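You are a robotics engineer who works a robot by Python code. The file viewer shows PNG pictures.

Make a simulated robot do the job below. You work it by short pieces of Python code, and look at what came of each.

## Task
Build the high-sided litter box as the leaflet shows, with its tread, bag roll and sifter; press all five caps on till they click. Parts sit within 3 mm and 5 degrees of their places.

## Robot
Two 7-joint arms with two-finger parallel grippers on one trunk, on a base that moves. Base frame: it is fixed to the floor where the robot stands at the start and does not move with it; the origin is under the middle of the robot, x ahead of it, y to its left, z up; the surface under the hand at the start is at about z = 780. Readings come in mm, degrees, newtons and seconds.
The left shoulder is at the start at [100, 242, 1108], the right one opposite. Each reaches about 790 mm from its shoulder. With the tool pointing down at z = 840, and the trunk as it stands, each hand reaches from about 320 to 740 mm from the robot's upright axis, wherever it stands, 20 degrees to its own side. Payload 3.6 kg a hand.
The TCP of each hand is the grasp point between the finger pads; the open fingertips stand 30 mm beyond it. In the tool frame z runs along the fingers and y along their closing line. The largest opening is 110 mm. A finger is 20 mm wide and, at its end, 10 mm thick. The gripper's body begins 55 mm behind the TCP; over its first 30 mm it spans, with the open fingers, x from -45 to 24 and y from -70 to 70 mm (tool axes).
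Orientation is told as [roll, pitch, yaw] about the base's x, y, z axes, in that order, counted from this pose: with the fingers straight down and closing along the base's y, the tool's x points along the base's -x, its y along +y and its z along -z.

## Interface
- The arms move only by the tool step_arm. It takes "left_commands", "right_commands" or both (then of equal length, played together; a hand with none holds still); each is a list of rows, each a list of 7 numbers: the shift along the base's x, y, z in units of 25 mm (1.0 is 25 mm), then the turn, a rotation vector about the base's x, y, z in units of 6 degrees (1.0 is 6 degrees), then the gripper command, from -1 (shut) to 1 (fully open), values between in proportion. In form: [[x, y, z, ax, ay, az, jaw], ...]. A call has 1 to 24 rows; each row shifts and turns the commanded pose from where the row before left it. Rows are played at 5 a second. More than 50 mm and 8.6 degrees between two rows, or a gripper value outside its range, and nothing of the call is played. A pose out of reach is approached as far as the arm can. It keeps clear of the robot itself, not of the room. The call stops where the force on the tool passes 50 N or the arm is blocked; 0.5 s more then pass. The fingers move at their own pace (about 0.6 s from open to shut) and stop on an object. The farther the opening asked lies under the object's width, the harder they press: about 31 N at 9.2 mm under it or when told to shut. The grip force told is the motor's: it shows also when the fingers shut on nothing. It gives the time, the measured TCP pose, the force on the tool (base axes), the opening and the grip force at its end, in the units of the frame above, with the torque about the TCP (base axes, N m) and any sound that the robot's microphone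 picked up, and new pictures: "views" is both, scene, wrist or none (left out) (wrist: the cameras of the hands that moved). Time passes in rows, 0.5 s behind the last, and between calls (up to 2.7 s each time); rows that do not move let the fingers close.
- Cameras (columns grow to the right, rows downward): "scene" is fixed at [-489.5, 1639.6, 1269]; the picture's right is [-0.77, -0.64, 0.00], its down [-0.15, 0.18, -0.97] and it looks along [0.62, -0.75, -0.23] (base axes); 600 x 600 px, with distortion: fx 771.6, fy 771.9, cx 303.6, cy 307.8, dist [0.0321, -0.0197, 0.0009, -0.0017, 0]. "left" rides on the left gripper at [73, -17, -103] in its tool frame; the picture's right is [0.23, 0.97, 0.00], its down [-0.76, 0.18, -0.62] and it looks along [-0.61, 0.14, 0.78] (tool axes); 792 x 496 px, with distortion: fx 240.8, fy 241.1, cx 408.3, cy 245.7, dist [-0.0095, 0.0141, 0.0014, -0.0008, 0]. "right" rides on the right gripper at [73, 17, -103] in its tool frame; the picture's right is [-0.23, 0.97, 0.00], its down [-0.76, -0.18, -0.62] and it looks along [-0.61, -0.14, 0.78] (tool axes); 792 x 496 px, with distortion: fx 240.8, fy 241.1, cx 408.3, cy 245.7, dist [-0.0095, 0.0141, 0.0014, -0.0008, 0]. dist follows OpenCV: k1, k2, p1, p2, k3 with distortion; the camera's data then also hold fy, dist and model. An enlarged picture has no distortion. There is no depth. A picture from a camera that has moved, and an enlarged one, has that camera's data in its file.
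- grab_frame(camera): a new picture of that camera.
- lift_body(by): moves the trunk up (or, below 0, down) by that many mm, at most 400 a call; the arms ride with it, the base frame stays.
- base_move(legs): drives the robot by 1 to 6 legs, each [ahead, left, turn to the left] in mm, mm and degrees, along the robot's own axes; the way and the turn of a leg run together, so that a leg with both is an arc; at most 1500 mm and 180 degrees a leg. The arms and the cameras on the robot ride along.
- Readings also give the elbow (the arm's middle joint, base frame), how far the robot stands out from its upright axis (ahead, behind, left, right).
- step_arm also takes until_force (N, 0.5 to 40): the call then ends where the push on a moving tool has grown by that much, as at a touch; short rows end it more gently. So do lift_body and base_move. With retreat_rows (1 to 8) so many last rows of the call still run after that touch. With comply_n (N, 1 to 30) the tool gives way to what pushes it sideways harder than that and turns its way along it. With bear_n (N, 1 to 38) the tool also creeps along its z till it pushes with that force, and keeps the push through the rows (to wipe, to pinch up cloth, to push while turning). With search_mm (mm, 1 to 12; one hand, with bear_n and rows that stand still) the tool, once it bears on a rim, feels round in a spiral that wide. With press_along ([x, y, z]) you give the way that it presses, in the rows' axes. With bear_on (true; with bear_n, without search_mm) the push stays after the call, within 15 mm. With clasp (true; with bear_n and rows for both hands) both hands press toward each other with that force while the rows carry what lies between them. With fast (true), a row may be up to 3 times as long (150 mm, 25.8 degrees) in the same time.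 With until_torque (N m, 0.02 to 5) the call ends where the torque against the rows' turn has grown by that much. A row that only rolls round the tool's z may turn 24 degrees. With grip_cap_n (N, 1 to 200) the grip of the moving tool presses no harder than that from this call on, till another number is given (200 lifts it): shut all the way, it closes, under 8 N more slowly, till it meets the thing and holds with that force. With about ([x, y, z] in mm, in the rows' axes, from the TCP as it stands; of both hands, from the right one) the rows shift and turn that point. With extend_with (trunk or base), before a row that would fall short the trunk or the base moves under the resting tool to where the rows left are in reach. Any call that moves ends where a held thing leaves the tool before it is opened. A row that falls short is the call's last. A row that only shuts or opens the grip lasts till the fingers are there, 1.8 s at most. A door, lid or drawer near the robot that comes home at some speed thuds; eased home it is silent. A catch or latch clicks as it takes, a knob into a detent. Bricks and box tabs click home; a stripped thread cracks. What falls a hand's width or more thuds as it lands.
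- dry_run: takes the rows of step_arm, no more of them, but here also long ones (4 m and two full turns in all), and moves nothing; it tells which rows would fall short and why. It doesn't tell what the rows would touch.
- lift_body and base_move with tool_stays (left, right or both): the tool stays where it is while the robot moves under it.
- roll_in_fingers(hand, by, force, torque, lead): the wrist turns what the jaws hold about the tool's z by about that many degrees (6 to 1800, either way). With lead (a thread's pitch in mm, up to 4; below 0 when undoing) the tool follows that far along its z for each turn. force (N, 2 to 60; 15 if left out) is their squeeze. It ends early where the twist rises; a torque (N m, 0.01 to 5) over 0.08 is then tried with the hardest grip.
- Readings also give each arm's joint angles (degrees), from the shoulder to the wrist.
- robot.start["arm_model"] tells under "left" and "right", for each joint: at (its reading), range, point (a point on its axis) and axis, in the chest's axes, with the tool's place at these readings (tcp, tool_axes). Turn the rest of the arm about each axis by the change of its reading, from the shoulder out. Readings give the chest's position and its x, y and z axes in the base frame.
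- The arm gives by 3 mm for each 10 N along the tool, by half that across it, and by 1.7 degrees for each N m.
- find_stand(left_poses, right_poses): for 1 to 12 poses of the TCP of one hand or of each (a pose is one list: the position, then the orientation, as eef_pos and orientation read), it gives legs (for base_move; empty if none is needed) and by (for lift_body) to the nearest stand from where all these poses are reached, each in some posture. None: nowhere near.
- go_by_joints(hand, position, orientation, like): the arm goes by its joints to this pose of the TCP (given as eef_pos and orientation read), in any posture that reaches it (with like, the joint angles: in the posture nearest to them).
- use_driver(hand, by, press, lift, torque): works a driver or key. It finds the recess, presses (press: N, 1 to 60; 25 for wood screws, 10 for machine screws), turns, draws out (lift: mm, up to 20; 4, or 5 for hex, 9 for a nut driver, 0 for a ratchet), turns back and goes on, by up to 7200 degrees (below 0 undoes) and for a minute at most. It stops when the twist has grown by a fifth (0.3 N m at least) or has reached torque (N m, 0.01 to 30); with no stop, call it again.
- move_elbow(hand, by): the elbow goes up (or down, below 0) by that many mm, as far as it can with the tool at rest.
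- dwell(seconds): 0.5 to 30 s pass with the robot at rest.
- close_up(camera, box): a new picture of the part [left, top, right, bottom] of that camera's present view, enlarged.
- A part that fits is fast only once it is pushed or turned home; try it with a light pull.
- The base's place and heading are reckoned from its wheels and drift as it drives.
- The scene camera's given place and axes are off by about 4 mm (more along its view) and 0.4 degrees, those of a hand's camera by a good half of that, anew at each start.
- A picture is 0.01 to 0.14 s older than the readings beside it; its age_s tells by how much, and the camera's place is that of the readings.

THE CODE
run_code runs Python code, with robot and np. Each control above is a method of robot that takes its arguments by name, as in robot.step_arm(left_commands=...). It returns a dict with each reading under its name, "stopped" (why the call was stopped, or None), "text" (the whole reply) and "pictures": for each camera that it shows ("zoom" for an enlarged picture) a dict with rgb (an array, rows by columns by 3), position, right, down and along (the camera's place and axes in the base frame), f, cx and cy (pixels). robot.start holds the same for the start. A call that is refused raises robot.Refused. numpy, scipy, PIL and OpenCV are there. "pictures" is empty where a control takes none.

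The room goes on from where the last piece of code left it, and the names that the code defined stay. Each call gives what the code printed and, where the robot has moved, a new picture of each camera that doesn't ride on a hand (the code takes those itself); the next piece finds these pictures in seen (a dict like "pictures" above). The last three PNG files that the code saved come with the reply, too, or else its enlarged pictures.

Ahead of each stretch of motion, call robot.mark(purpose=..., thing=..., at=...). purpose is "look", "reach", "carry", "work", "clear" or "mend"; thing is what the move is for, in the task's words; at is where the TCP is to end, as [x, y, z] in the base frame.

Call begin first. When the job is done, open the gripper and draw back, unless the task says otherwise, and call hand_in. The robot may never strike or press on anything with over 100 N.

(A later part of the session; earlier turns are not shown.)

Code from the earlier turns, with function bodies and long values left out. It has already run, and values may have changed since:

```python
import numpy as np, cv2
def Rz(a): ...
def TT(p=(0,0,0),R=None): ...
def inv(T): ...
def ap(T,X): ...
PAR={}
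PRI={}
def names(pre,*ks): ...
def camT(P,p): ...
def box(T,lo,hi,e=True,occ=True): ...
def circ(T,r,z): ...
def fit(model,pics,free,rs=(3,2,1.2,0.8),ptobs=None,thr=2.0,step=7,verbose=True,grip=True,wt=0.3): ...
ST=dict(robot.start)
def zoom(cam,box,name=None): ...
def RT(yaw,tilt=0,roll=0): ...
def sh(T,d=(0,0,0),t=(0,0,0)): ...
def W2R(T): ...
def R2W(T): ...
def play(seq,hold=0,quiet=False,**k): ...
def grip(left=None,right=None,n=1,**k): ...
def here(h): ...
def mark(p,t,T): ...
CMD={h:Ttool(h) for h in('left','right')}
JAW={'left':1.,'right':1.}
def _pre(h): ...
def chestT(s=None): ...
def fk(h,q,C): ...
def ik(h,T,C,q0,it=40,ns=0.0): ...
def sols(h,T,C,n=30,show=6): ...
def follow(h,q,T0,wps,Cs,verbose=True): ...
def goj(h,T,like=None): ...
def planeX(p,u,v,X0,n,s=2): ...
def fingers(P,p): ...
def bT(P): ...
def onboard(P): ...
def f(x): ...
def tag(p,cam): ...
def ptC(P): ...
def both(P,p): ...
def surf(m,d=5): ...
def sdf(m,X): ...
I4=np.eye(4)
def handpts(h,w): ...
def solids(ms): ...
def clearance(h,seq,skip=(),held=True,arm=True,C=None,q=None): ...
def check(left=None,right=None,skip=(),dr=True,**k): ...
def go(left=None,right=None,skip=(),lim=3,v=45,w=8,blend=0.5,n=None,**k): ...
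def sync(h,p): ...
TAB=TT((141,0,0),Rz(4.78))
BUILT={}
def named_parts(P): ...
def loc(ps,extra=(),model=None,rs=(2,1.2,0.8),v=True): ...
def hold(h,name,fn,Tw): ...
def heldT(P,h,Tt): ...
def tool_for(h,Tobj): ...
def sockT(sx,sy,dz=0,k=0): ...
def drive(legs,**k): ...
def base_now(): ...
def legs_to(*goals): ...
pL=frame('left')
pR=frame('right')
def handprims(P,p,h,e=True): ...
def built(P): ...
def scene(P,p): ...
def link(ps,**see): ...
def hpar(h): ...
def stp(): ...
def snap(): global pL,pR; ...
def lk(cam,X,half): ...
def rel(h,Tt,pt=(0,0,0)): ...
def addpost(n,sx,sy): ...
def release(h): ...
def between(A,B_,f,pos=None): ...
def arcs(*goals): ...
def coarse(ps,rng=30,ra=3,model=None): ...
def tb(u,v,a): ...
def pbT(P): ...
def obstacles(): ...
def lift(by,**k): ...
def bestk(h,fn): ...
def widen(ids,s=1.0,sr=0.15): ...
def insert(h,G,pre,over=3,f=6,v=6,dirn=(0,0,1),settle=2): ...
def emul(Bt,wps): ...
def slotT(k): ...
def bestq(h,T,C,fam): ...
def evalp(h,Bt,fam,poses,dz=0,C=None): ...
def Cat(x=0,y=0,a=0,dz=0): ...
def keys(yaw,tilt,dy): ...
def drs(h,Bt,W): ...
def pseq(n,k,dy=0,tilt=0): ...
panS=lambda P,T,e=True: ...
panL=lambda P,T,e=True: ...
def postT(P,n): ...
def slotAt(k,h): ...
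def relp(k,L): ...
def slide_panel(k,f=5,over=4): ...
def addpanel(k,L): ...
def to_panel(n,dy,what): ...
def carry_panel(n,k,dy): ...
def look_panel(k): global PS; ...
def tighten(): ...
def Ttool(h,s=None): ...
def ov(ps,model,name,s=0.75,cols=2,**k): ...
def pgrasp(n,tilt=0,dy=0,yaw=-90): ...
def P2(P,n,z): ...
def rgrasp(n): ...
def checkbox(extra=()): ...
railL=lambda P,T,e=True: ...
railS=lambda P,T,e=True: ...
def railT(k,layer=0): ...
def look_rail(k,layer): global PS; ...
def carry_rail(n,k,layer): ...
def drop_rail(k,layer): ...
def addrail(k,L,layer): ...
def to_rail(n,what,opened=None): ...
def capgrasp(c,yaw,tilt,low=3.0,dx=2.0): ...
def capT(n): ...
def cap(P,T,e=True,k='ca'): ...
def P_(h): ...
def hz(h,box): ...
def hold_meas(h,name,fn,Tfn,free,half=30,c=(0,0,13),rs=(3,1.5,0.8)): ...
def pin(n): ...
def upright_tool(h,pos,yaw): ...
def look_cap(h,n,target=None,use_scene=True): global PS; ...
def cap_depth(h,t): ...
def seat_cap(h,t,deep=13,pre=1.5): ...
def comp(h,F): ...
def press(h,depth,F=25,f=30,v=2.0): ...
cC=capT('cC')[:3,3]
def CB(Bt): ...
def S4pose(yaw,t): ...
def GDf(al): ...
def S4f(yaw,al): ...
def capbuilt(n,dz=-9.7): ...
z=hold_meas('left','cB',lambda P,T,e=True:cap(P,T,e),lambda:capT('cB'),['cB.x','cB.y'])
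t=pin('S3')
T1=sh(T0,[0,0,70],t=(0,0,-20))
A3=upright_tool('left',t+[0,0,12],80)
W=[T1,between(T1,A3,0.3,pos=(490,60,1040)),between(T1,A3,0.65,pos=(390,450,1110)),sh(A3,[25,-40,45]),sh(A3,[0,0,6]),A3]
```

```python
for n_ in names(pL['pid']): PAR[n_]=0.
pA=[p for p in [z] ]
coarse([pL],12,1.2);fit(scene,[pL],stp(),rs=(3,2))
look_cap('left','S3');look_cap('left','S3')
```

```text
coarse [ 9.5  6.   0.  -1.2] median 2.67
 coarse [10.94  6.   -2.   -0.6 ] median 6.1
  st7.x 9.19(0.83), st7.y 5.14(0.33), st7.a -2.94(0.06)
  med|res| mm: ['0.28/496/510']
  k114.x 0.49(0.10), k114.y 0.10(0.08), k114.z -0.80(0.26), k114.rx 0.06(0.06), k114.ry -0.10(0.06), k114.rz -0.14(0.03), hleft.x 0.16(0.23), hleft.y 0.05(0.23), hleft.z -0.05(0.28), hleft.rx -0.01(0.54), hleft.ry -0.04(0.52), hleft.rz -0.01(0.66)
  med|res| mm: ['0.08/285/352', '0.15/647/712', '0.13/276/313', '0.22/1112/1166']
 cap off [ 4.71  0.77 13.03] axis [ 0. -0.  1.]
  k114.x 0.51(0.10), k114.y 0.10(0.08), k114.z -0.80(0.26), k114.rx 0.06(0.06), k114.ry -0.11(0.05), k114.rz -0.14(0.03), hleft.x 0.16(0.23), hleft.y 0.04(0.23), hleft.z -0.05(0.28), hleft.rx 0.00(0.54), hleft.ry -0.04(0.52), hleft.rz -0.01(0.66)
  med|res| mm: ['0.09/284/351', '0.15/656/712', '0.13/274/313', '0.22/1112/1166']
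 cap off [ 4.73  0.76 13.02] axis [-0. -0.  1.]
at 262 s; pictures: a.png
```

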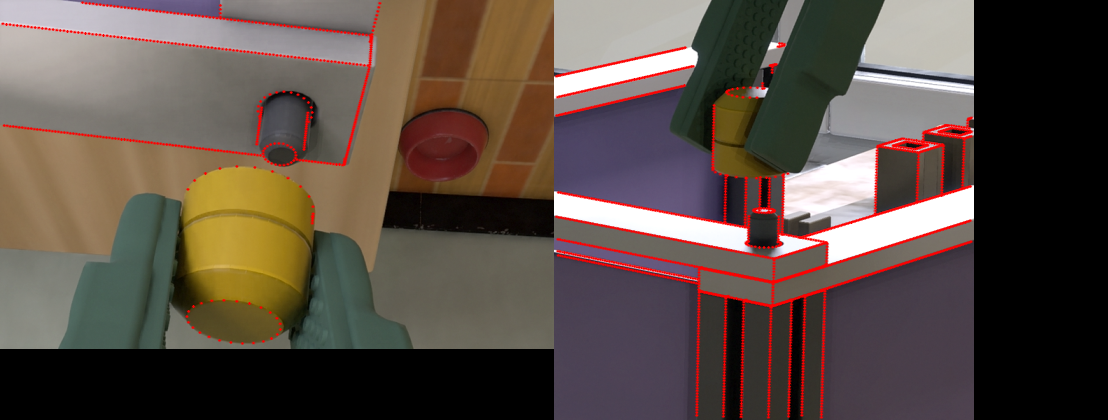

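```python
def over(h,t,dz,n=3,hold_=1):
    T=heldT(PAR,h,here(h));d=t+[0,0,dz]-T[:3,3];T0=here(h)
    return play({h:[(W2R(sh(T0,d*k/n)),JAW[h]) for k in list(range(1,n+1))+[n]*hold_]})
t=pin('S3')+[-0.4,0,0]
r=over('left',t,3.5)
```

```text
t 263.7 stop None
 L pos [69.4, 739.4, 1053.9] ori [0.1, -30.0, 82.2] F [0.0, -0.8, -1.1] M [-0.04, 0.01, 0.02] open 24.9 grip 31.3 elbow [-106, 406, 1240]
  left joints allow a turn about the tool's z of: [230.0, -110.0]
at 264 s; pictures: scene
```

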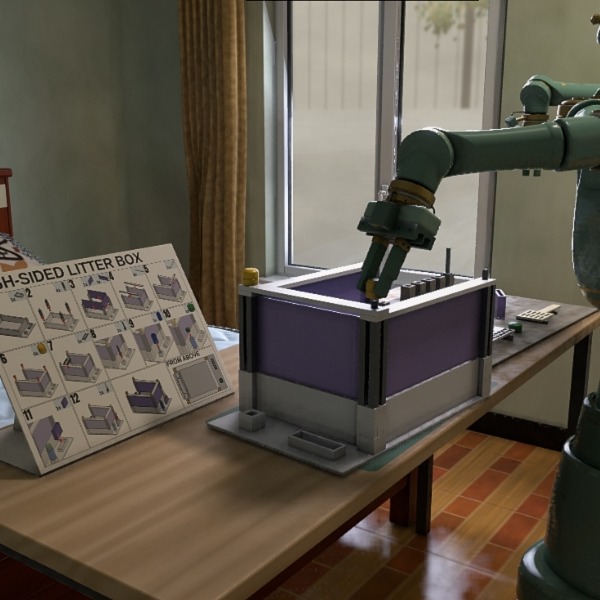

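```python
look_cap('left','S3',t)
```

```text
k116.x -0.47(0.11), k116.y 0.43(0.08), k116.z -1.29(0.27), k116.rx 0.03(0.06), k116.ry -0.14(0.06), k116.rz -0.23(0.03), hleft.x 0.24(0.23), hleft.y 0.03(0.23), hleft.z -0.15(0.28), hleft.rx -0.01(0.54), hleft.ry -0.02(0.52), hleft.rz -0.01(0.66)
  med|res| mm: ['0.10/251/298', '0.14/638/720', '0.11/248/274', '0.22/1115/1159']
 cap off [ 0.1  -0.29  4.83] axis [ 0. -0.  1.]
at 264 s; pictures: a.png
```

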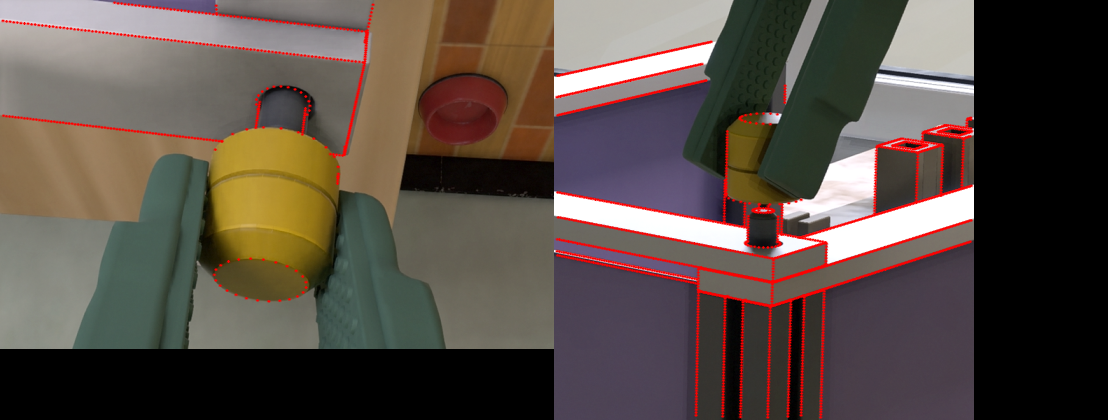

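```python
def press2(h,t,depth=9.7,F=28,f=32,v=2.0,free=2.0):
    T=heldT(PAR,h,here(h));d=t-T[:3,3];T0=here(h);c=comp(h,F)
    a=d+[0,0,1.5];b=d+[0,0,-free]
    pts=[np.zeros(3),a,b,b+c*0.6,b+c*0.6+[0,0,-(depth-free)],b+c+[0,0,-(depth-free)]];seq=[]
    for a,b in zip(pts[:-1],pts[1:]):
        n=max(1,int(np.ceil(np.linalg.norm(b-a)/v)))
        seq+=[(W2R(sh(T0,a+(b-a)*k/n)),JAW[h]) for k in range(1,n+1)]
    seq+=[seq[-1]]
    return play({h:seq},until_force=f)
mark('work','yellow cap',sh(here('left'),[0,0,-14.5]))
r=press2('left',t)
cm=CMD['left'].copy();look_cap('left','S3',t);print(W2R(here('left'))[:3,3],cm[:3,3]);CMD['left']=cm
```

```text
t 266.8 stop None
 L pos [68.4, 738.6, 1039.5] ori [0.0, -30.6, 82.1] F [-1.0, 1.2, 21.4] M [0.04, 0.14, 0.02] open 24.9 grip 31.0 elbow [-101, 407, 1234]
  left joints allow a turn about the tool's z of: [220.0, -110.0] | heard: snap
  k117.x 0.96(0.12), k117.y 1.30(0.07), k117.z -0.54(0.26), k117.rx 0.04(0.05), k117.ry 0.01(0.05), k117.rz -0.23(0.03), hleft.x 0.19(0.23), hleft.y -0.01(0.23), hleft.z -0.19(0.28), hleft.rx 0.04(0.55), hleft.ry -0.02(0.51), hleft.rz -0.02(0.66)
  med|res| mm: ['0.08/235/261', '0.15/662/716', '0.11/238/247', '0.26/1030/1090']
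 cap off [ -0.12   0.6  -10.26] axis [ 0.   -0.01  1.  ]
[  68.96  738.63 1039.13] [  69.37  740.07 1032.46]
at 267 s; pictures: scene, a.png
```

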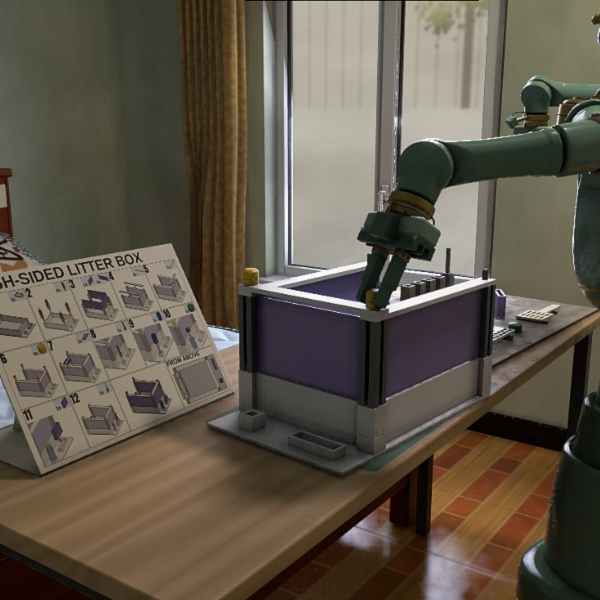

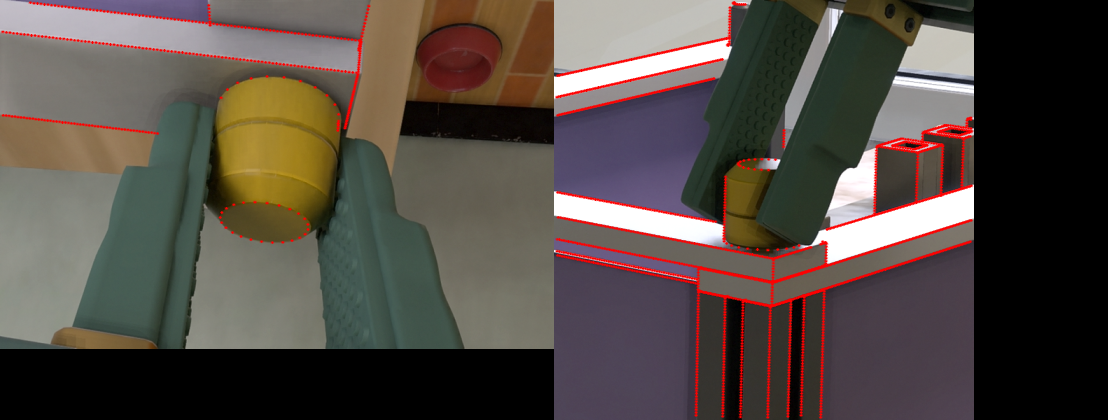

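```python
def pull(h,F=28,up=2.5):
    T0=here(h);c=comp(h,F)
    return play({h:[(W2R(sh(T0,-c*k/3)),JAW[h]) for k in (1,2,3)]+[(W2R(sh(T0,-c+[0,0,up])),JAW[h])]*4})
r=pull('left')
Cn=R2W(chestT());print(base_now()[:3,3],np.degrees(np.arctan2(base_now()[1,0],base_now()[0,0])))
```

```text
t 268.3 stop None
 L pos [69.3, 738.7, 1039.4] ori [0.4, -30.2, 81.9] F [-1.5, 1.6, -1.9] M [0.14, 0.19, 0.0] open 24.9 grip 30.3 elbow [-103, 403, 1233]
  left joints allow a turn about the tool's z of: [230.0, -110.0]
[-29.69 -98.15   0.  ] -10.436678432564452
at 268 s; pictures: scene
```

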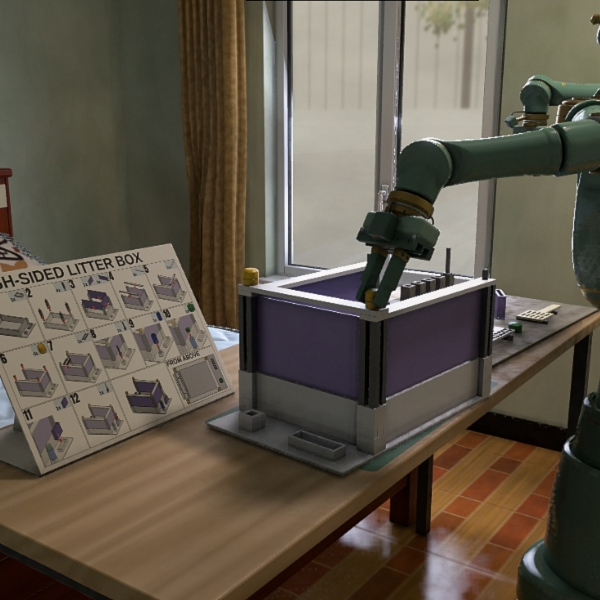

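```python
snap();z1=hz('right',[0,0,400,250]);z2=zoom('scene',[400,400,600,600])
ov([z1,z2],None,'a.png',0.75)
def circw(c,r,z): return [circ(TT((c[0],c[1],z)),r,0)]
for Bt in [(-25,-100,45),(-25,-80,50),(-30,-60,50),(-25,-100,40)]:
    for al,yf in[(0,120)]:
        G=GDf(al);S=S4f(yf,al);GC=capgrasp(cC,10,35);S1=capgrasp(pin('S1'),70,35)
        W=[sh(GC,[-40,0,120]),GC,sh(GC,[0,50,200]),sh(S1,[50,-50,50]),sh(S1,[0,0,-12]),sh(S1,[50,-50,50]),TT((650,50,1050),RT(-60,0)),sh(G,[-20,0,150]),G,sh(G,[0,40,200]),TT((620,100,1080),RT(40,45)@Rz(180)),sh(S,[150,-20,60]),sh(S,[0,0,20]),sh(S,[0,0,-12])]
        try: print(Bt,al,yf,drs('right',Bt,W[:6]),'||',drs('right',Bt,W[6:]))
        except Exception as e: print(e)
```

```text
(-25, -100, 45) 0 120 every row is in reach || every row is in reach
(-25, -80, 50) 0 120 every row is in reach || every row is in reach
(-30, -60, 50) 0 120 every row is in reach || every row is in reach
(-25, -100, 40) 0 120 every row is in reach || every row is in reach
at 268 s; pictures: scene, a.png
```

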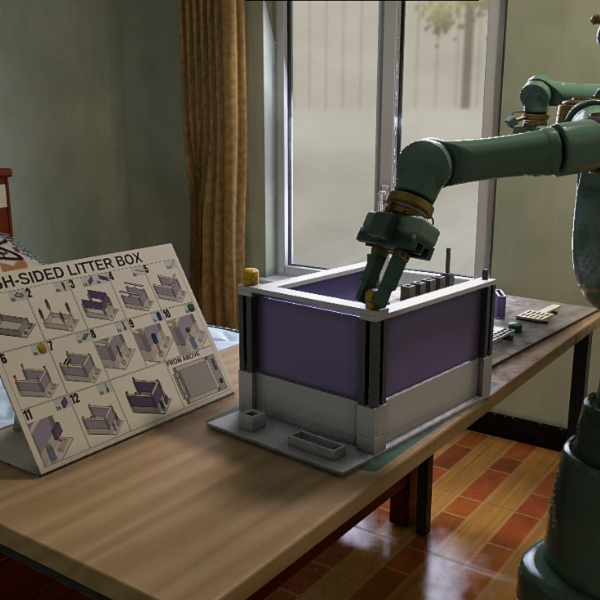

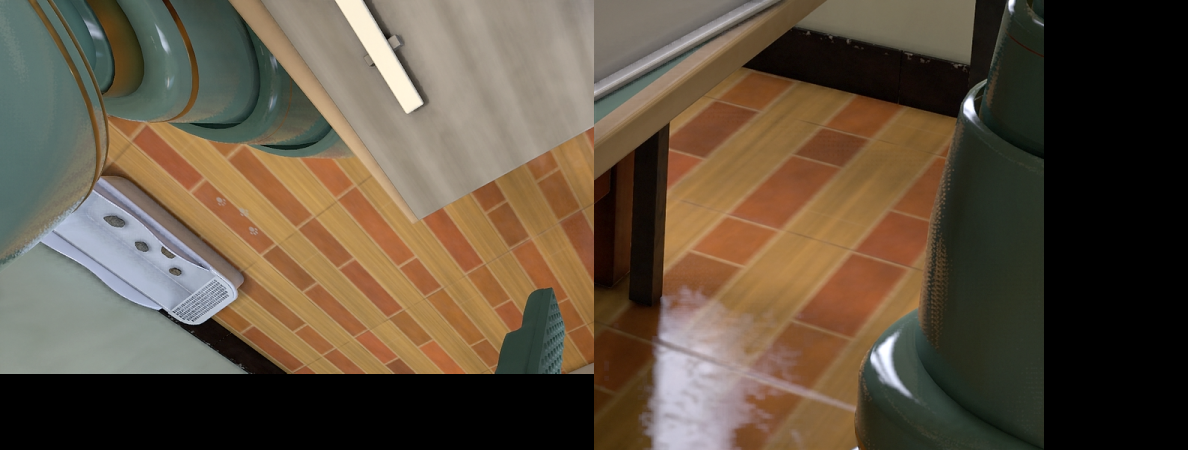

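```python
X2=(-30,-75,48)
release('left');BUILT['C3']=capbuilt('S3',-10.2);BUILT['C2']=capbuilt('S2',-10.0)
GC=capgrasp(cC,10,30)
print(drs('right',X2,[sh(GC,[-40,0,120]),GC,sh(GC,[0,50,200]),sh(capgrasp(pin('S1'),70,30),[50,-50,50]),sh(capgrasp(pin('S1'),70,30),[0,0,-12])]))
PC=emul(X2,[sh(GC,[-70,-5,190])])[0]
PL=base_now()@TT((330,440,1170),RT(45,0))
T0=here('left');T1=sh(T0,[0,0,25],t=(0,0,-40))
mark('clear','yellow cap',T1)
grip(left=50,n=2)
seq,d,ok=check(left=[(T1,50),(between(T1,PL,0.4,pos=(170,600,1160)),70),(PL,95)],right=[(PC,45)],skip=('C3',))
print(d,ok,arcs(X2),PC[:3,3])
```

```text
every row is in reach
t 269.3 stop None
 L pos [70.4, 737.7, 1040.4] ori [0.0, -29.9, 82.2] F [-0.3, 0.0, 0.5] M [-0.03, 0.03, 0.0] open 49.8 grip 0.1 elbow [-101, 403, 1232]
  left joints allow a turn about the tool's z of: [230.0, -110.0]
 clear left (15 rows): finger-Rend 18@0, finger-S3 22@0, finger-Rnear 27@0, finger-Wend 36@0, finger-Wnear 41@0 | q [20, 106, -5, 119, 144, -111, 107] margin 10
 clear right (15 rows):  | q [99, 88, -112, 115, -149, 76, -124] margin 15
17.65177714828303 True [[np.float64(7.4769527229462796), np.float64(23.006763703127692), np.float64(58.436678432564456)]] [ 291.4  -674.09 1003.04]
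at 269 s; pictures: scene
```

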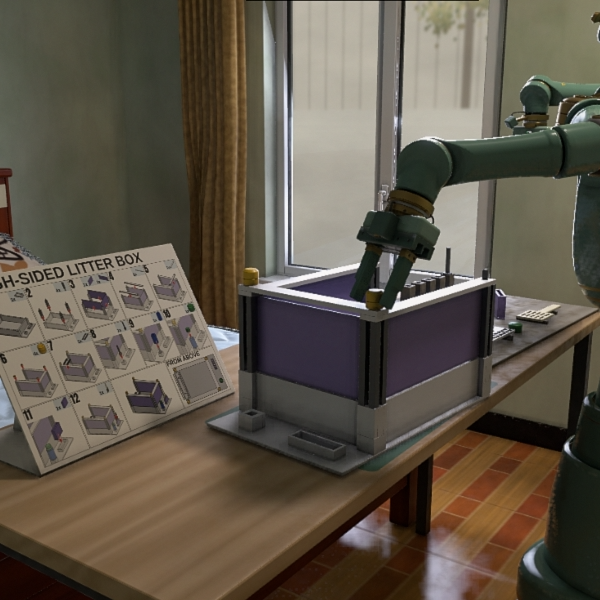

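```python
PL=base_now()@TT((370,440,1130),RT(40,0))
r=go(left=[(T1,50),(between(T1,PL,0.4,pos=(200,580,1140)),70),(PL,95)],skip=('C3',))
mark('reach','yellow cap',GC)
r=drive(arcs(X2))
snap();coarse([pL,pR],40,3);fit(scene,[pR,pL],stp(),rs=(3,2))
ov([pL,pR],scene,'a.png',0.7);print(base_now()[:3,3],np.degrees(np.arctan2(base_now()[1,0],base_now()[0,0])))
```

```text
clear left (15 rows): finger-Rend 14@0, finger-S3 21@0, finger-Rnear 24@0, finger-Wend 32@0, finger-Wnear 38@0 | q [62, 83, -43, 113, 141, -132, 117] margin 11
t 273.2 stop None
 L pos [386.3, 286.6, 1129.8] ori [0.0, 0.0, 32.6] F [0.1, 0.5, 0.2] M [0.0, 0.01, -0.02] open 95.0 grip 0.1 elbow [144, 426, 1244]
  left joints allow a turn about the tool's z of: [310.0, -50.0]
t 276.2 stop None
 L pos [-149.3, 484.9, 1130.0] ori [0.1, 0.0, 91.2] F [0.3, -0.1, -0.5] M [-0.01, 0.02, -0.02] open 95.0 grip 0.1 elbow [-397, 349, 1248]
 R pos [445.3, 147.6, 1151.8] ori [-0.1, 0.2, -39.2] F [0.8, 0.0, -0.4] M [0.04, 0.03, -0.03] open 24.2 grip 0.0 elbow [485, -140, 1321]
 base [-35.6, -80.1, 51.1] stands out [538.0, 301.0, 616.0, 514.0]
 coarse [21.72 11.   -1.   -0.6 ] median 6.31
 coarse [22.58  9.   -2.   -0.4 ] median 18.6
  st8.x 15.94(0.32), st8.y 4.13(0.30), st8.a -3.19(0.03)
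  med|res| mm: ['1.01/192/236', '0.53/319/336']
[-19.66 -75.97   0.  ] 47.911328993199625
at 276 s; pictures: scene, a.png
```

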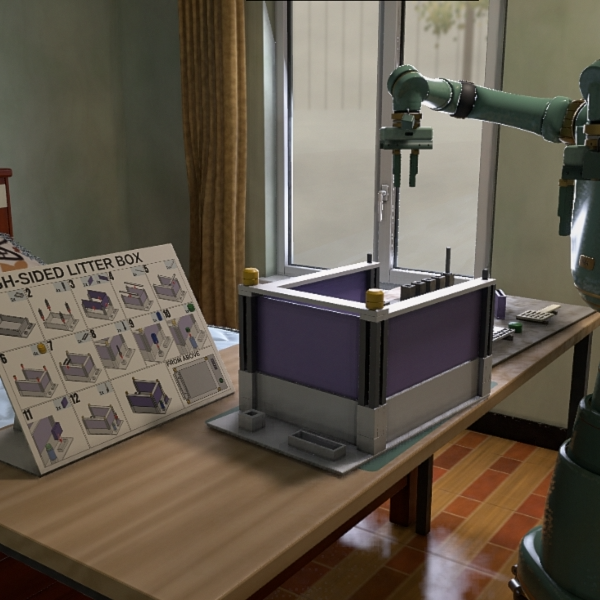

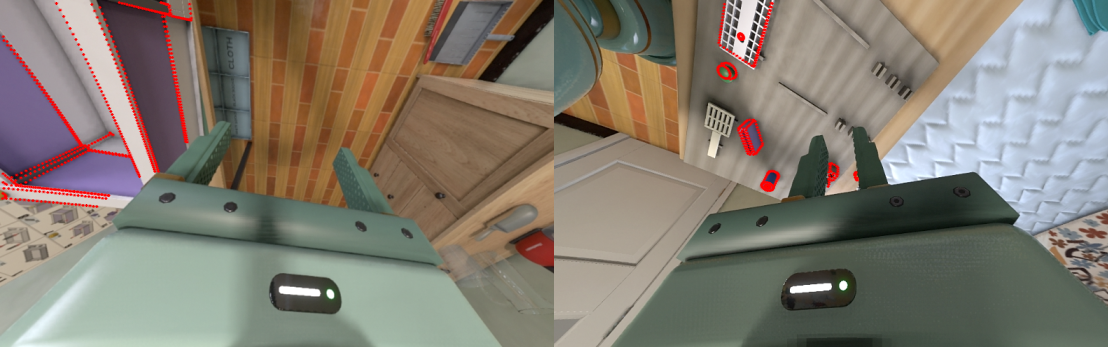

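```python
u0=pR;u1=hz('right',[170,0,380,132]);u2=hz('right',[170,120,380,252]);u3=hz('right',[150,0,570,290])
ov([u1,u2],None,'a.png',0.75);ov([u3],scene,'b.png',0.75)
zl=lk('scene',ap(TAB,(460,860,910)),150);print(zl['rgb'].shape)
ov([zoom('scene',[0,290,160,450])],None,'c.png',0.75)
```

```text
(600, 600, 3)
at 276 s; pictures: a.png, b.png, c.png
```

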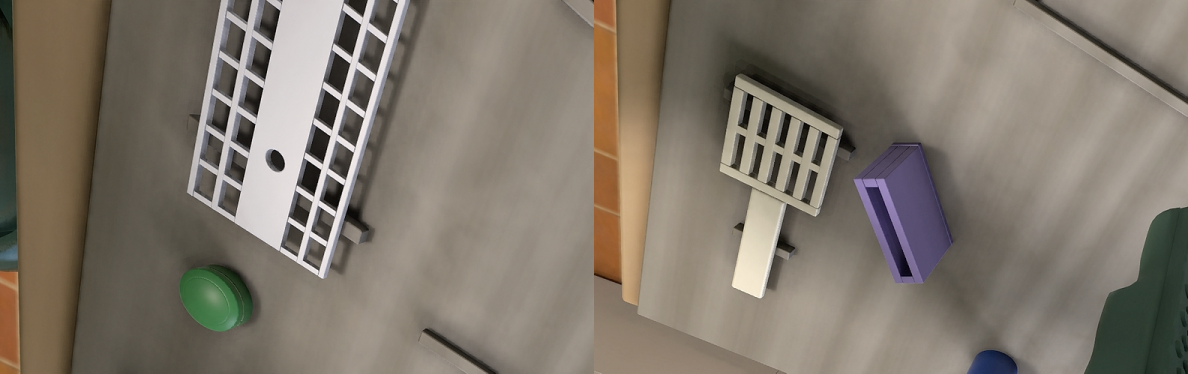

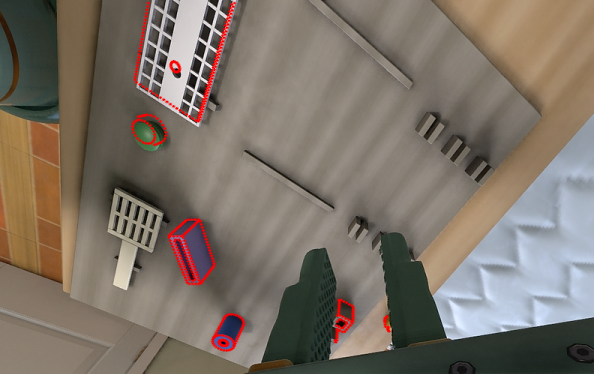

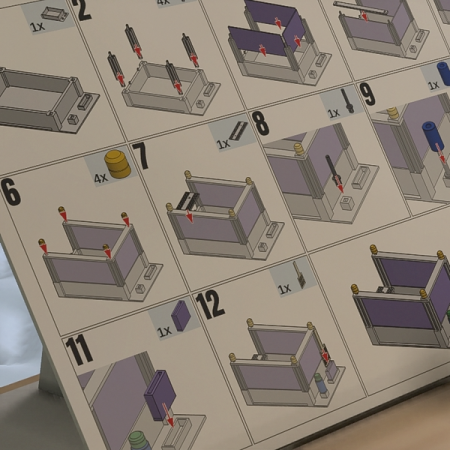

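```python
def bp(p,uv,z,s=1.0):
    T=camT(PAR,p);u,v=(np.array(uv,float)+.5)/s-.5;d=T[:3,:3]@[(u-p['cx'])/p['f'],(v-p['cy'])/p['f'],1];return T[:3,3]+d*(z-T[2,3])/d[2]
u4=hz('right',[400,60,530,200]);ov([u4],None,'a.png',0.75)
for uv in[(430,128),(455,148),(480,168),(357,230),(380,240),(310,0),(410,85),(247,152),(333,210),(541,115)]: print(uv,bp(u3,uv,795,0.75).round())
print([n for n,m in obstacles()][:80])
```

```text
(430, 128) [542. 187. 795.]
(455, 148) [585. 189. 795.]
(480, 168) [631. 191. 795.]
(357, 230) [543.  23. 795.]
(380, 240) [583.  30. 795.]
(310, 0) [360. 201. 795.]
(410, 85) [492. 206. 795.]
(247, 152) [362.  28. 795.]
(333, 210) [497.  28. 795.]
(541, 115) [646. 276. 795.]
['cC', 'cC', 'cD', 'cD', 'gc', 'gc', 'ro', 'ho', 'td', 'sp', 'sp', 'rack', 'rack', 'rack', 'rack', 'rack', 'si', 'tray', 'tray', 'tray', 'tray', 'tray', 'tray', 'tray', 'tray', 'tray', 'tray', 'tray', 'tray', 'tray', 'board', 'table', 'leaflet', 'leaflet', 'bed', 'bed', 'wall', 'wall', 'S1', 'S1', 'S1', 'S1', 'S1', 'S1', 'S1', 'S2', 'S2', 'S2', 'S2', 'S2', 'S2', 'S2', 'S3', 'S3', 'S3', 'S3', 'S3', 'S3', 'S3', 'S4', 'S4', 'S4', 'S4', 'S4', 'S4', 'S4', 'Wend', 'Wfar', 'Wnear', 'Rfar', 'Rnear', 'Rend', 'C2', 'C2', 'C3', 'C3']
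at 276 s; pictures: a.png
```

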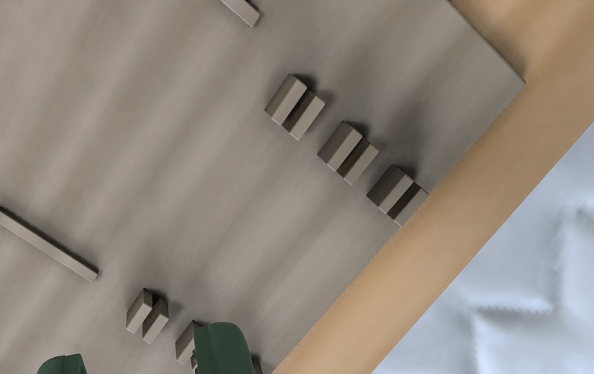

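```python
_np0=named_parts
def named_parts(P):
    d=_np0(P);zb=P['zb']
    d['supp']=[box(I4,(525,0,zb),(650,48,825)),box(I4,(525,165,zb),(650,212,825)),box(I4,(352,18,zb),(503,38,803)),box(I4,(352,192,zb),(503,214,803))]
    return d
GC=capgrasp(cC,10,30,low=4)
mark('reach','yellow cap',GC)
T0=here('right');PCc=sh(GC,t=(0,0,-70))
r=go(right=[(between(T0,PCc,0.6,pos=(610,-30,1000)),45),(PCc,45)])
```

```text
clear right (11 rows): finger-rack 48@10, finger-cC 52@10, finger-board 57@10 | q [83, 75, -118, 96, -152, 51, -103] margin 12
t 279.3 stop None
 R pos [650.9, -69.8, 877.0] ori [-0.1, -30.0, 13.2] F [-0.6, -0.1, 0.7] M [0.03, 0.01, 0.0] open 45.2 grip 0.1 elbow [472, -302, 1223]
  right joints allow a turn about the tool's z of: [290.0, -80.0]
at 279 s; pictures: scene
```

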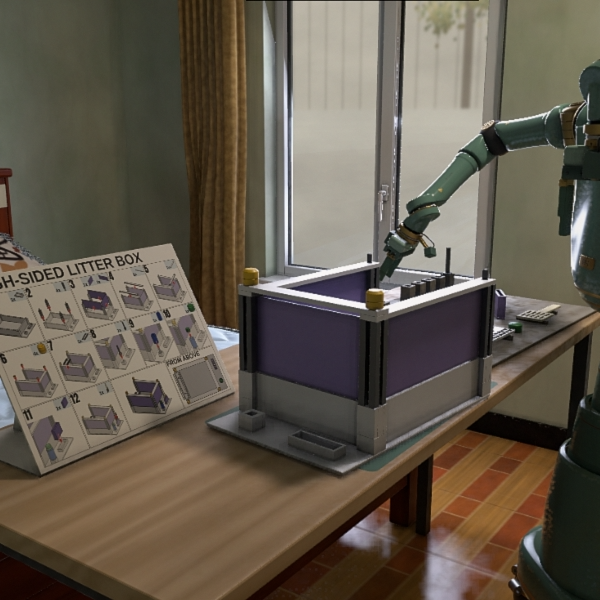

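```python
snap();z1=hz('right',[100,0,792,330]);z2=lk('right',cC+[0,0,12],35)
ov([z1,z2],scene,'b.png',0.7)
widen([pR['pid']]);PRI['cC.x']=(PAR['cC.x'],4);PRI['cC.y']=(PAR['cC.y'],4)
fit(scene,[z2],['cC.x','cC.y'],rs=(5,3,1.5))
ov([z1,z2],scene,'a.png',0.7);print(here('right')[:3,3],PCc[:3,3],capT('cC')[:3,3],cC)
```

```text
cC.x 707.19(0.27), cC.y -93.94(0.11)
  med|res| mm: ['0.11/80/80']
[ 664.34 -103.97  874.66] [ 664.34 -103.97  874.66] [707.19 -93.94 779.06] [707.02 -96.44 779.06]
at 279 s; pictures: b.png, a.png
```

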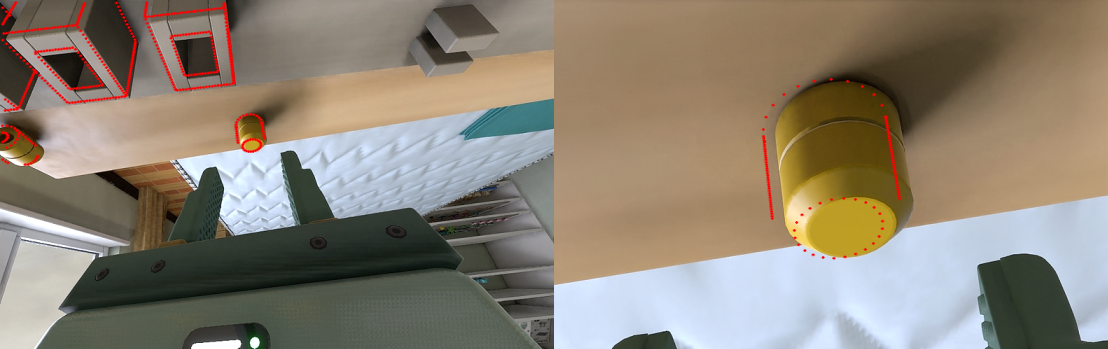

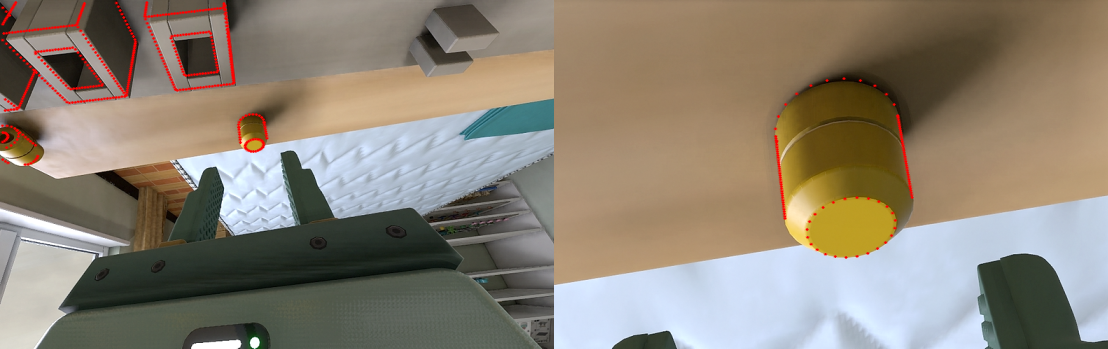

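```python
loc([z1,z2],extra=['cC.x','cC.y'],model=scene,rs=(3,2,1.2,0.8))
cC=capT('cC')[:3,3];GC=capgrasp(cC,10,30,low=4);print(here('right')[:3,3])
mark('reach','yellow cap',GC)
r=go(right=[(sh(GC,t=(0,0,-22)),42),(GC,42)],skip=('cC',),lim=2,v=20)
```

```text
k125.x 1.48(0.11), k125.y -0.35(0.19), k125.z -1.32(0.34), k125.rx 0.05(0.11), k125.ry 0.07(0.13), k125.rz -0.01(0.08), cC.x 705.62(0.47), cC.y -94.72(0.27)
  med|res| mm: ['0.12/270/278', '0.14/70/70']
[ 663.58 -104.81  876.7 ]
 clear right (5 rows): finger-table 4@4, body-rack 22@4, finger-board 29@4, finger-rack 42@4, body-supp 43@4 | q [72, 65, -114, 76, -146, 39, -101] margin 13
t 280.8 stop None
 R pos [681.1, -61.4, 811.5] ori [0.1, -30.3, 13.1] F [0.4, -0.8, 0.0] M [0.01, -0.01, 0.0] open 42.1 grip 0.0 elbow [482, -249, 1193]
  right joints allow a turn about the tool's z of: [310.0, -90.0]
at 281 s; pictures: scene
```

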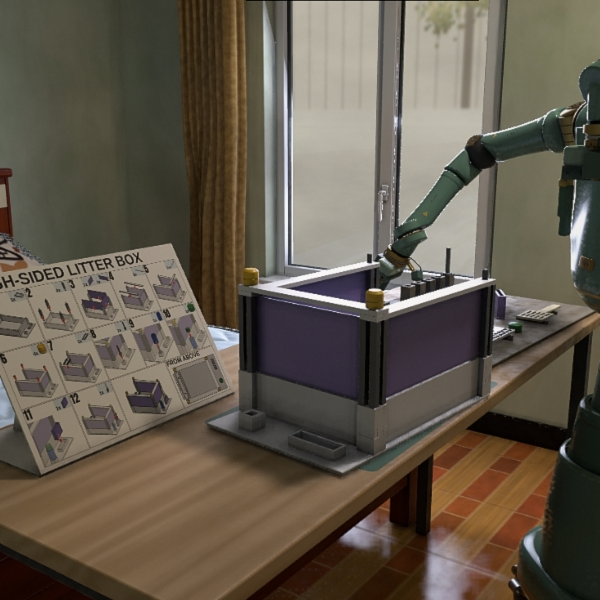

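```python
snap();z1=hz('right',[0,0,600,330]);z2=lk('right',cC+[0,0,12],35)
widen([pR['pid']]);loc([z1,z2],model=scene)
ov([z1,z2],scene,'a.png',0.7);print(ap(inv(GC),here('right')[:3,3]),here('right')[:3,3]-GC[:3,3])
```

```text
k127.x 1.29(0.10), k127.y -0.58(0.10), k127.z -1.34(0.14), k127.rx -0.04(0.09), k127.ry 0.00(0.08), k127.rz 0.00(0.07)
  med|res| mm: ['0.06/271/275', '0.05/149/149']
[ 2.83 -0.02  1.13] [-1.85 -0.35 -2.39]
at 281 s; pictures: a.png
```

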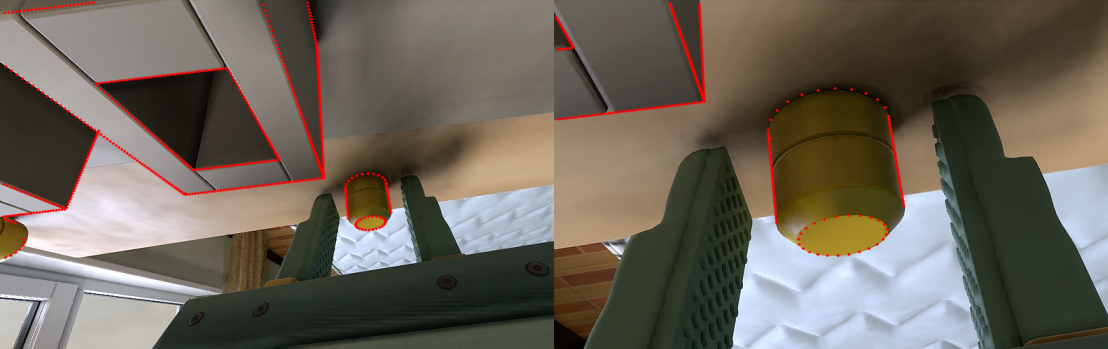

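```python
grip(right=0,n=3)
z=hold_meas('right','cC',lambda P,T,e=True:cap(P,T,e),lambda:capT('cC'),['cC.x','cC.y'])
t=pin('S1')
T0=here('right');T1=sh(T0,[0,0,80],t=(0,0,-10))
for yw in(55,70):
    A1=upright_tool('right',t+[0,0,12],yw)
    W=[T1,between(T1,A1,0.4,pos=(600,130,1040)),sh(A1,[35,-45,45]),sh(A1,[0,0,6]),A1]
    follow('right',np.array(ST['right_joint angles']),here('right'),W,R2W(chestT()))
    seq,d,ok=check(right=W);print(d,ok)
ov([z],scene,'a.png',0.5)
```

```text
t 281.7 stop None
 R pos [680.7, -61.4, 811.8] ori [0.1, -30.3, 13.2] F [0.4, 0.4, 1.1] M [0.01, -0.06, -0.03] open 24.6 grip 30.6 elbow [484, -245, 1193]
  right joints allow a turn about the tool's z of: [310.0, -90.0]
  k128.x 1.55(0.16), k128.y -0.95(0.19), k128.z -1.24(0.22), k128.rx -0.02(0.12), k128.ry -0.04(0.13), k128.rz 0.00(0.09), cC.x 705.36(0.58), cC.y -95.18(0.32)
  med|res| mm: ['0.07/115/115', '0.07/235/239']
 in hand [ 7.53 -0.18 33.53] tool err [-0.47 -0.39  0.16]
  wp 0 [  84   75 -113   93 -145   53 -113] minmargin 17 err 0.2 elbow [ 477 -323 1225] low 1197
  wp 1 [ 108   51 -117   99 -136   73 -122] minmargin 18 err 0.2 elbow [ 502 -191 1291] low 1229
  wp 2 [ 111   10 -112   79 -118   71 -133] minmargin 29 err 0.0 elbow [ 415    6 1334] low 1296
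  wp 3 [ 105   -1 -112   66 -119   69 -133] minmargin 22 err 0.0 elbow [ 375   51 1300] low 1300
  wp 4 [ 104   -1 -113   65 -119   69 -132] minmargin 22 err 0.0 elbow [ 375   51 1296] low 1296
 clear right (19 rows): held-table 11@0, finger-table 13@0, held-S1 14@18, finger-S1 17@18, body-rack 30@0, held-Rfar 31@18 | q [104, -1, -112, 65, -120, 69, -132] margin 17
11.003114245578331 True
  wp 0 [  84   75 -113   93 -145   53 -113] minmargin 17 err 0.2 elbow [ 477 -323 1225] low 1197
  wp 1 [ 107   53 -116   99 -134   70 -129] minmargin 18 err 0.2 elbow [ 503 -201 1287] low 1229
  wp 2 [ 114   13 -116   80 -107   59 -147] minmargin 25 err 0.1 elbow [ 424   -9 1343] low 1291
  wp 3 [ 107    3 -116   68 -108   58 -146] minmargin 26 err 0.1 elbow [ 388   38 1309] low 1309
  wp 4 [ 106    2 -116   68 -109   58 -146] minmargin 25 err 0.1 elbow [ 389   39 1305] low 1305
 clear right (19 rows): held-table 11@0, finger-table 13@0, held-S1 14@18, finger-S1 17@18, body-rack 30@0, held-Rfar 31@18 | q [106, 3, -115, 68, -109, 58, -146] margin 17
10.968808567314682 True
at 282 s; pictures: scene, a.png
```

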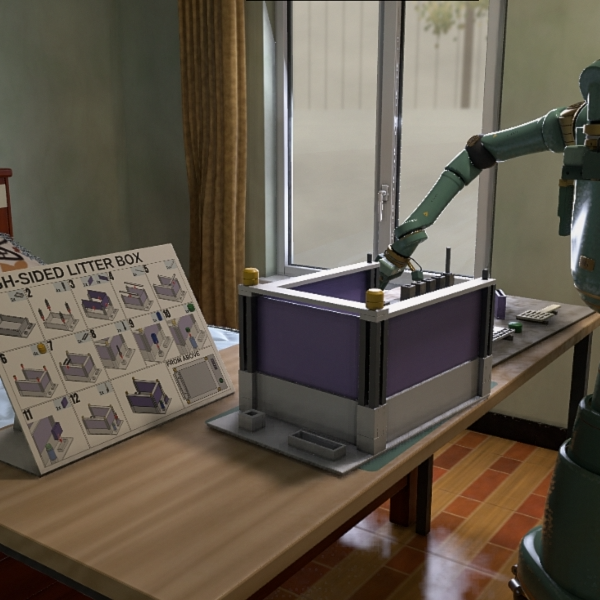

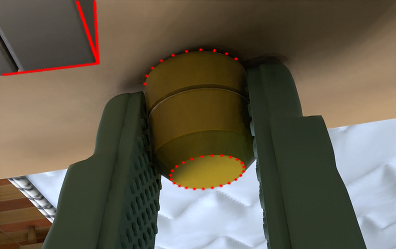

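```python
A1=upright_tool('right',t+[0,0,12],50)
W=[T1,between(T1,A1,0.4,pos=(600,130,1040)),sh(A1,[35,-45,45]),sh(A1,[0,0,6]),A1]
mark('carry','yellow cap',sh(A1,[0,0,-22]))
r=go(right=W)
```

```text
clear right (19 rows): held-table 11@0, finger-table 13@0, held-S1 14@18, finger-S1 17@18, body-rack 30@0, held-Rfar 31@18 | q [104, -2, -112, 64, -121, 72, -129] margin 17
t 286.4 stop None
 R pos [320.4, 420.9, 1062.1] ori [0.0, -30.3, 53.4] F [0.9, 0.2, 0.9] M [-0.02, -0.03, 0.01] open 24.6 grip 31.2 elbow [350, 74, 1277]
  right joints allow a turn about the tool's z of: [320.0, -40.0]
at 286 s; pictures: scene
```

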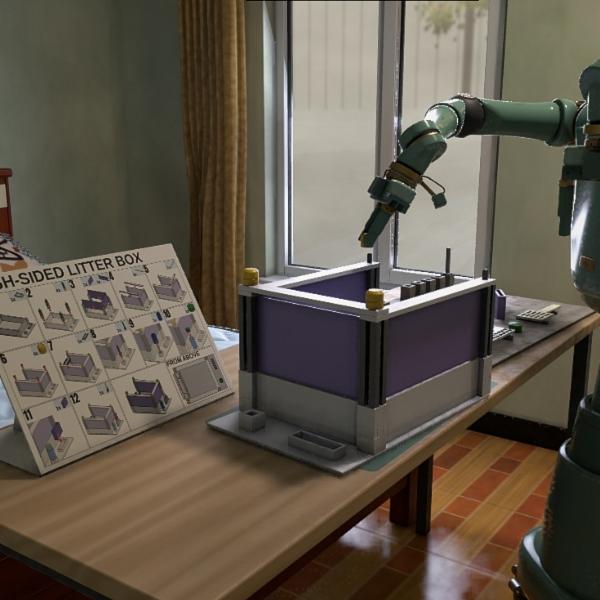

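```python
snap();z1=hz('right',[100,0,700,375]);ov([z1],scene,'b.png',0.7)
widen([pR['pid']]);fit(scene,[z1],names(pR['pid']),rs=(5,3,2))
look_cap('right','S1')
```

```text
k130.x -0.64(0.17), k130.y -0.57(0.16), k130.z -0.12(0.41), k130.rx 0.03(0.06), k130.ry 0.00(0.07), k130.rz 0.19(0.05)
  med|res| mm: ['0.21/856/870']
  k130.x -0.48(0.08), k130.y -0.50(0.08), k130.z -0.38(0.24), k130.rx 0.12(0.03), k130.ry 0.02(0.04), k130.rz 0.19(0.03), hright.x 0.09(0.24), hright.y 0.04(0.23), hright.z -0.08(0.27), hright.rx -0.06(0.57), hright.ry 0.14(0.53), hright.rz 0.02(0.66)
  med|res| mm: ['0.12/405/413', '0.16/502/519', '0.18/1181/1239', '0.28/643/671']
 cap off [ 4.92  1.98 13.15] axis [0. 0. 1.]
at 286 s; pictures: b.png, a.png
```

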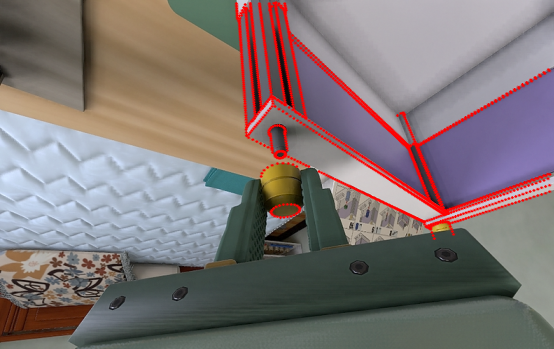

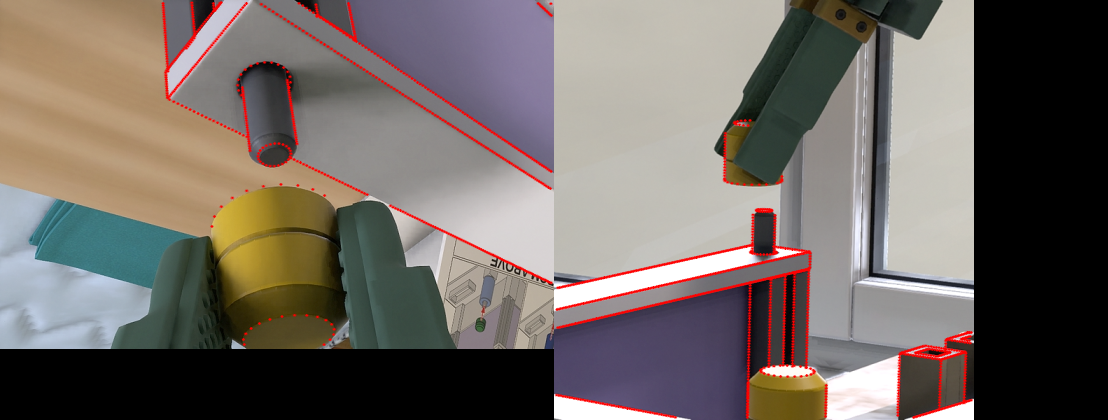

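```python
r=over('right',t,3.0)
```

```text
t 287.3 stop None
 R pos [315.4, 416.4, 1050.5] ori [0.0, -30.3, 53.4] F [0.7, -0.4, 0.2] M [0.02, -0.03, 0.0] open 24.6 grip 30.9 elbow [352, 73, 1278]
  right joints allow a turn about the tool's z of: [320.0, -50.0]
at 287 s; pictures: scene
```

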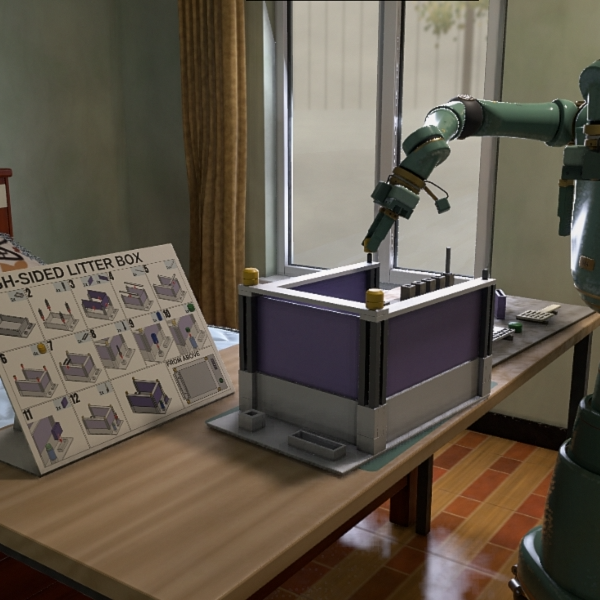

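```python
look_cap('right','S1')
```

```text
k132.x -1.11(0.09), k132.y -0.78(0.08), k132.z -1.01(0.22), k132.rx 0.15(0.03), k132.ry -0.05(0.04), k132.rz 0.22(0.03), hright.x 0.06(0.24), hright.y 0.02(0.23), hright.z -0.03(0.26), hright.rx -0.02(0.57), hright.ry 0.11(0.52), hright.rz 0.01(0.66)
  med|res| mm: ['0.12/327/329', '0.15/519/533', '0.20/1187/1251', '0.29/644/670']
 cap off [-0.78 -1.71  3.37] axis [0. 0. 1.]
at 287 s; pictures: a.png
```

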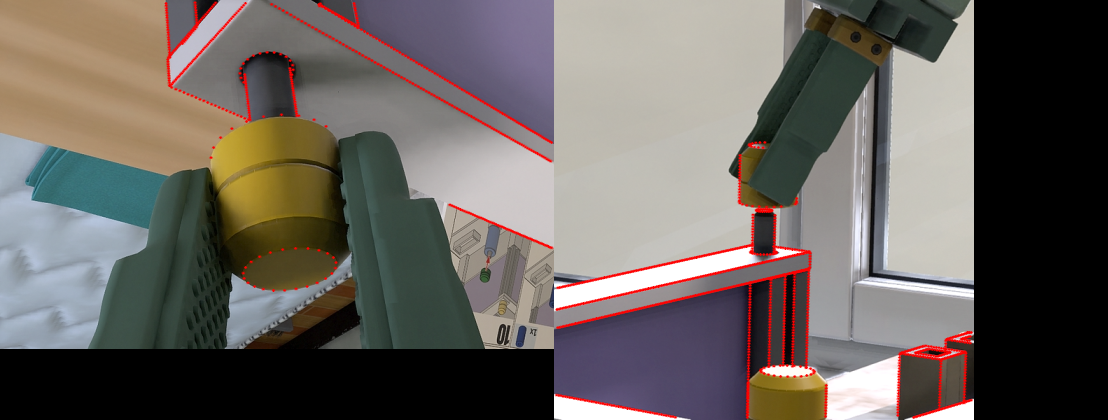

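```python
mark('work','yellow cap',sh(here('right'),[0,0,-13.5]))
r=over('right',t,2.0,n=1,hold_=1)
look_cap('right','S1')
T=heldT(PAR,'right',here('right'));off=T[:3,3]-t
if np.hypot(*off[:2])<1.3:
    r=press2('right',t,depth=10)
    cm=CMD['right'].copy();look_cap('right','S1',t);print(W2R(here('right'))[:3,3],cm[:3,3]);CMD['right']=cm
```

```text
t 288.0 stop None
 R pos [316.7, 418.6, 1048.0] ori [0.0, -30.3, 53.4] F [-0.2, 0.1, 0.8] M [0.01, -0.02, -0.02] open 24.6 grip 30.9 elbow [352, 77, 1274]
  right joints allow a turn about the tool's z of: [320.0, -50.0]
  k133.x 0.21(0.09), k133.y -1.86(0.08), k133.z -2.32(0.22), k133.rx 0.06(0.03), k133.ry 0.01(0.04), k133.rz 0.14(0.03), hright.x 0.07(0.24), hright.y 0.00(0.23), hright.z -0.06(0.25), hright.rx -0.03(0.56), hright.ry 0.10(0.51), hright.rz 0.02(0.66)
  med|res| mm: ['0.13/327/329', '0.15/528/536', '0.18/1182/1247', '0.28/634/656']
 cap off [ 0.2  -0.58  1.42] axis [0. 0. 1.]
t 290.7 stop None
 R pos [314.2, 419.3, 1038.1] ori [0.0, -30.7, 53.4] F [0.9, -0.2, 16.2] M [-0.05, -0.1, 0.0] open 24.6 grip 30.9 elbow [348, 71, 1270]
  right joints allow a turn about the tool's z of: [320.0, -50.0] | heard: snap
  k135.x 0.22(0.09), k135.y -1.44(0.08), k135.z -1.64(0.22), k135.rx 0.06(0.03), k135.ry 0.06(0.04), k135.rz 0.15(0.03), hright.x 0.09(0.24), hright.y 0.01(0.23), hright.z -0.21(0.26), hright.rx -0.05(0.57), hright.ry 0.09(0.52), hright.rz 0.03(0.66)
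  med|res| mm: ['0.11/308/308', '0.17/538/548', '0.18/1185/1245', '0.33/561/638']
 cap off [-0.27 -0.31 -9.46] axis [-0. -0.  1.]
[ 317.16  418.68 1039.12] [ 318.55  420.56 1031.42]
at 291 s; pictures: scene, a.png
```

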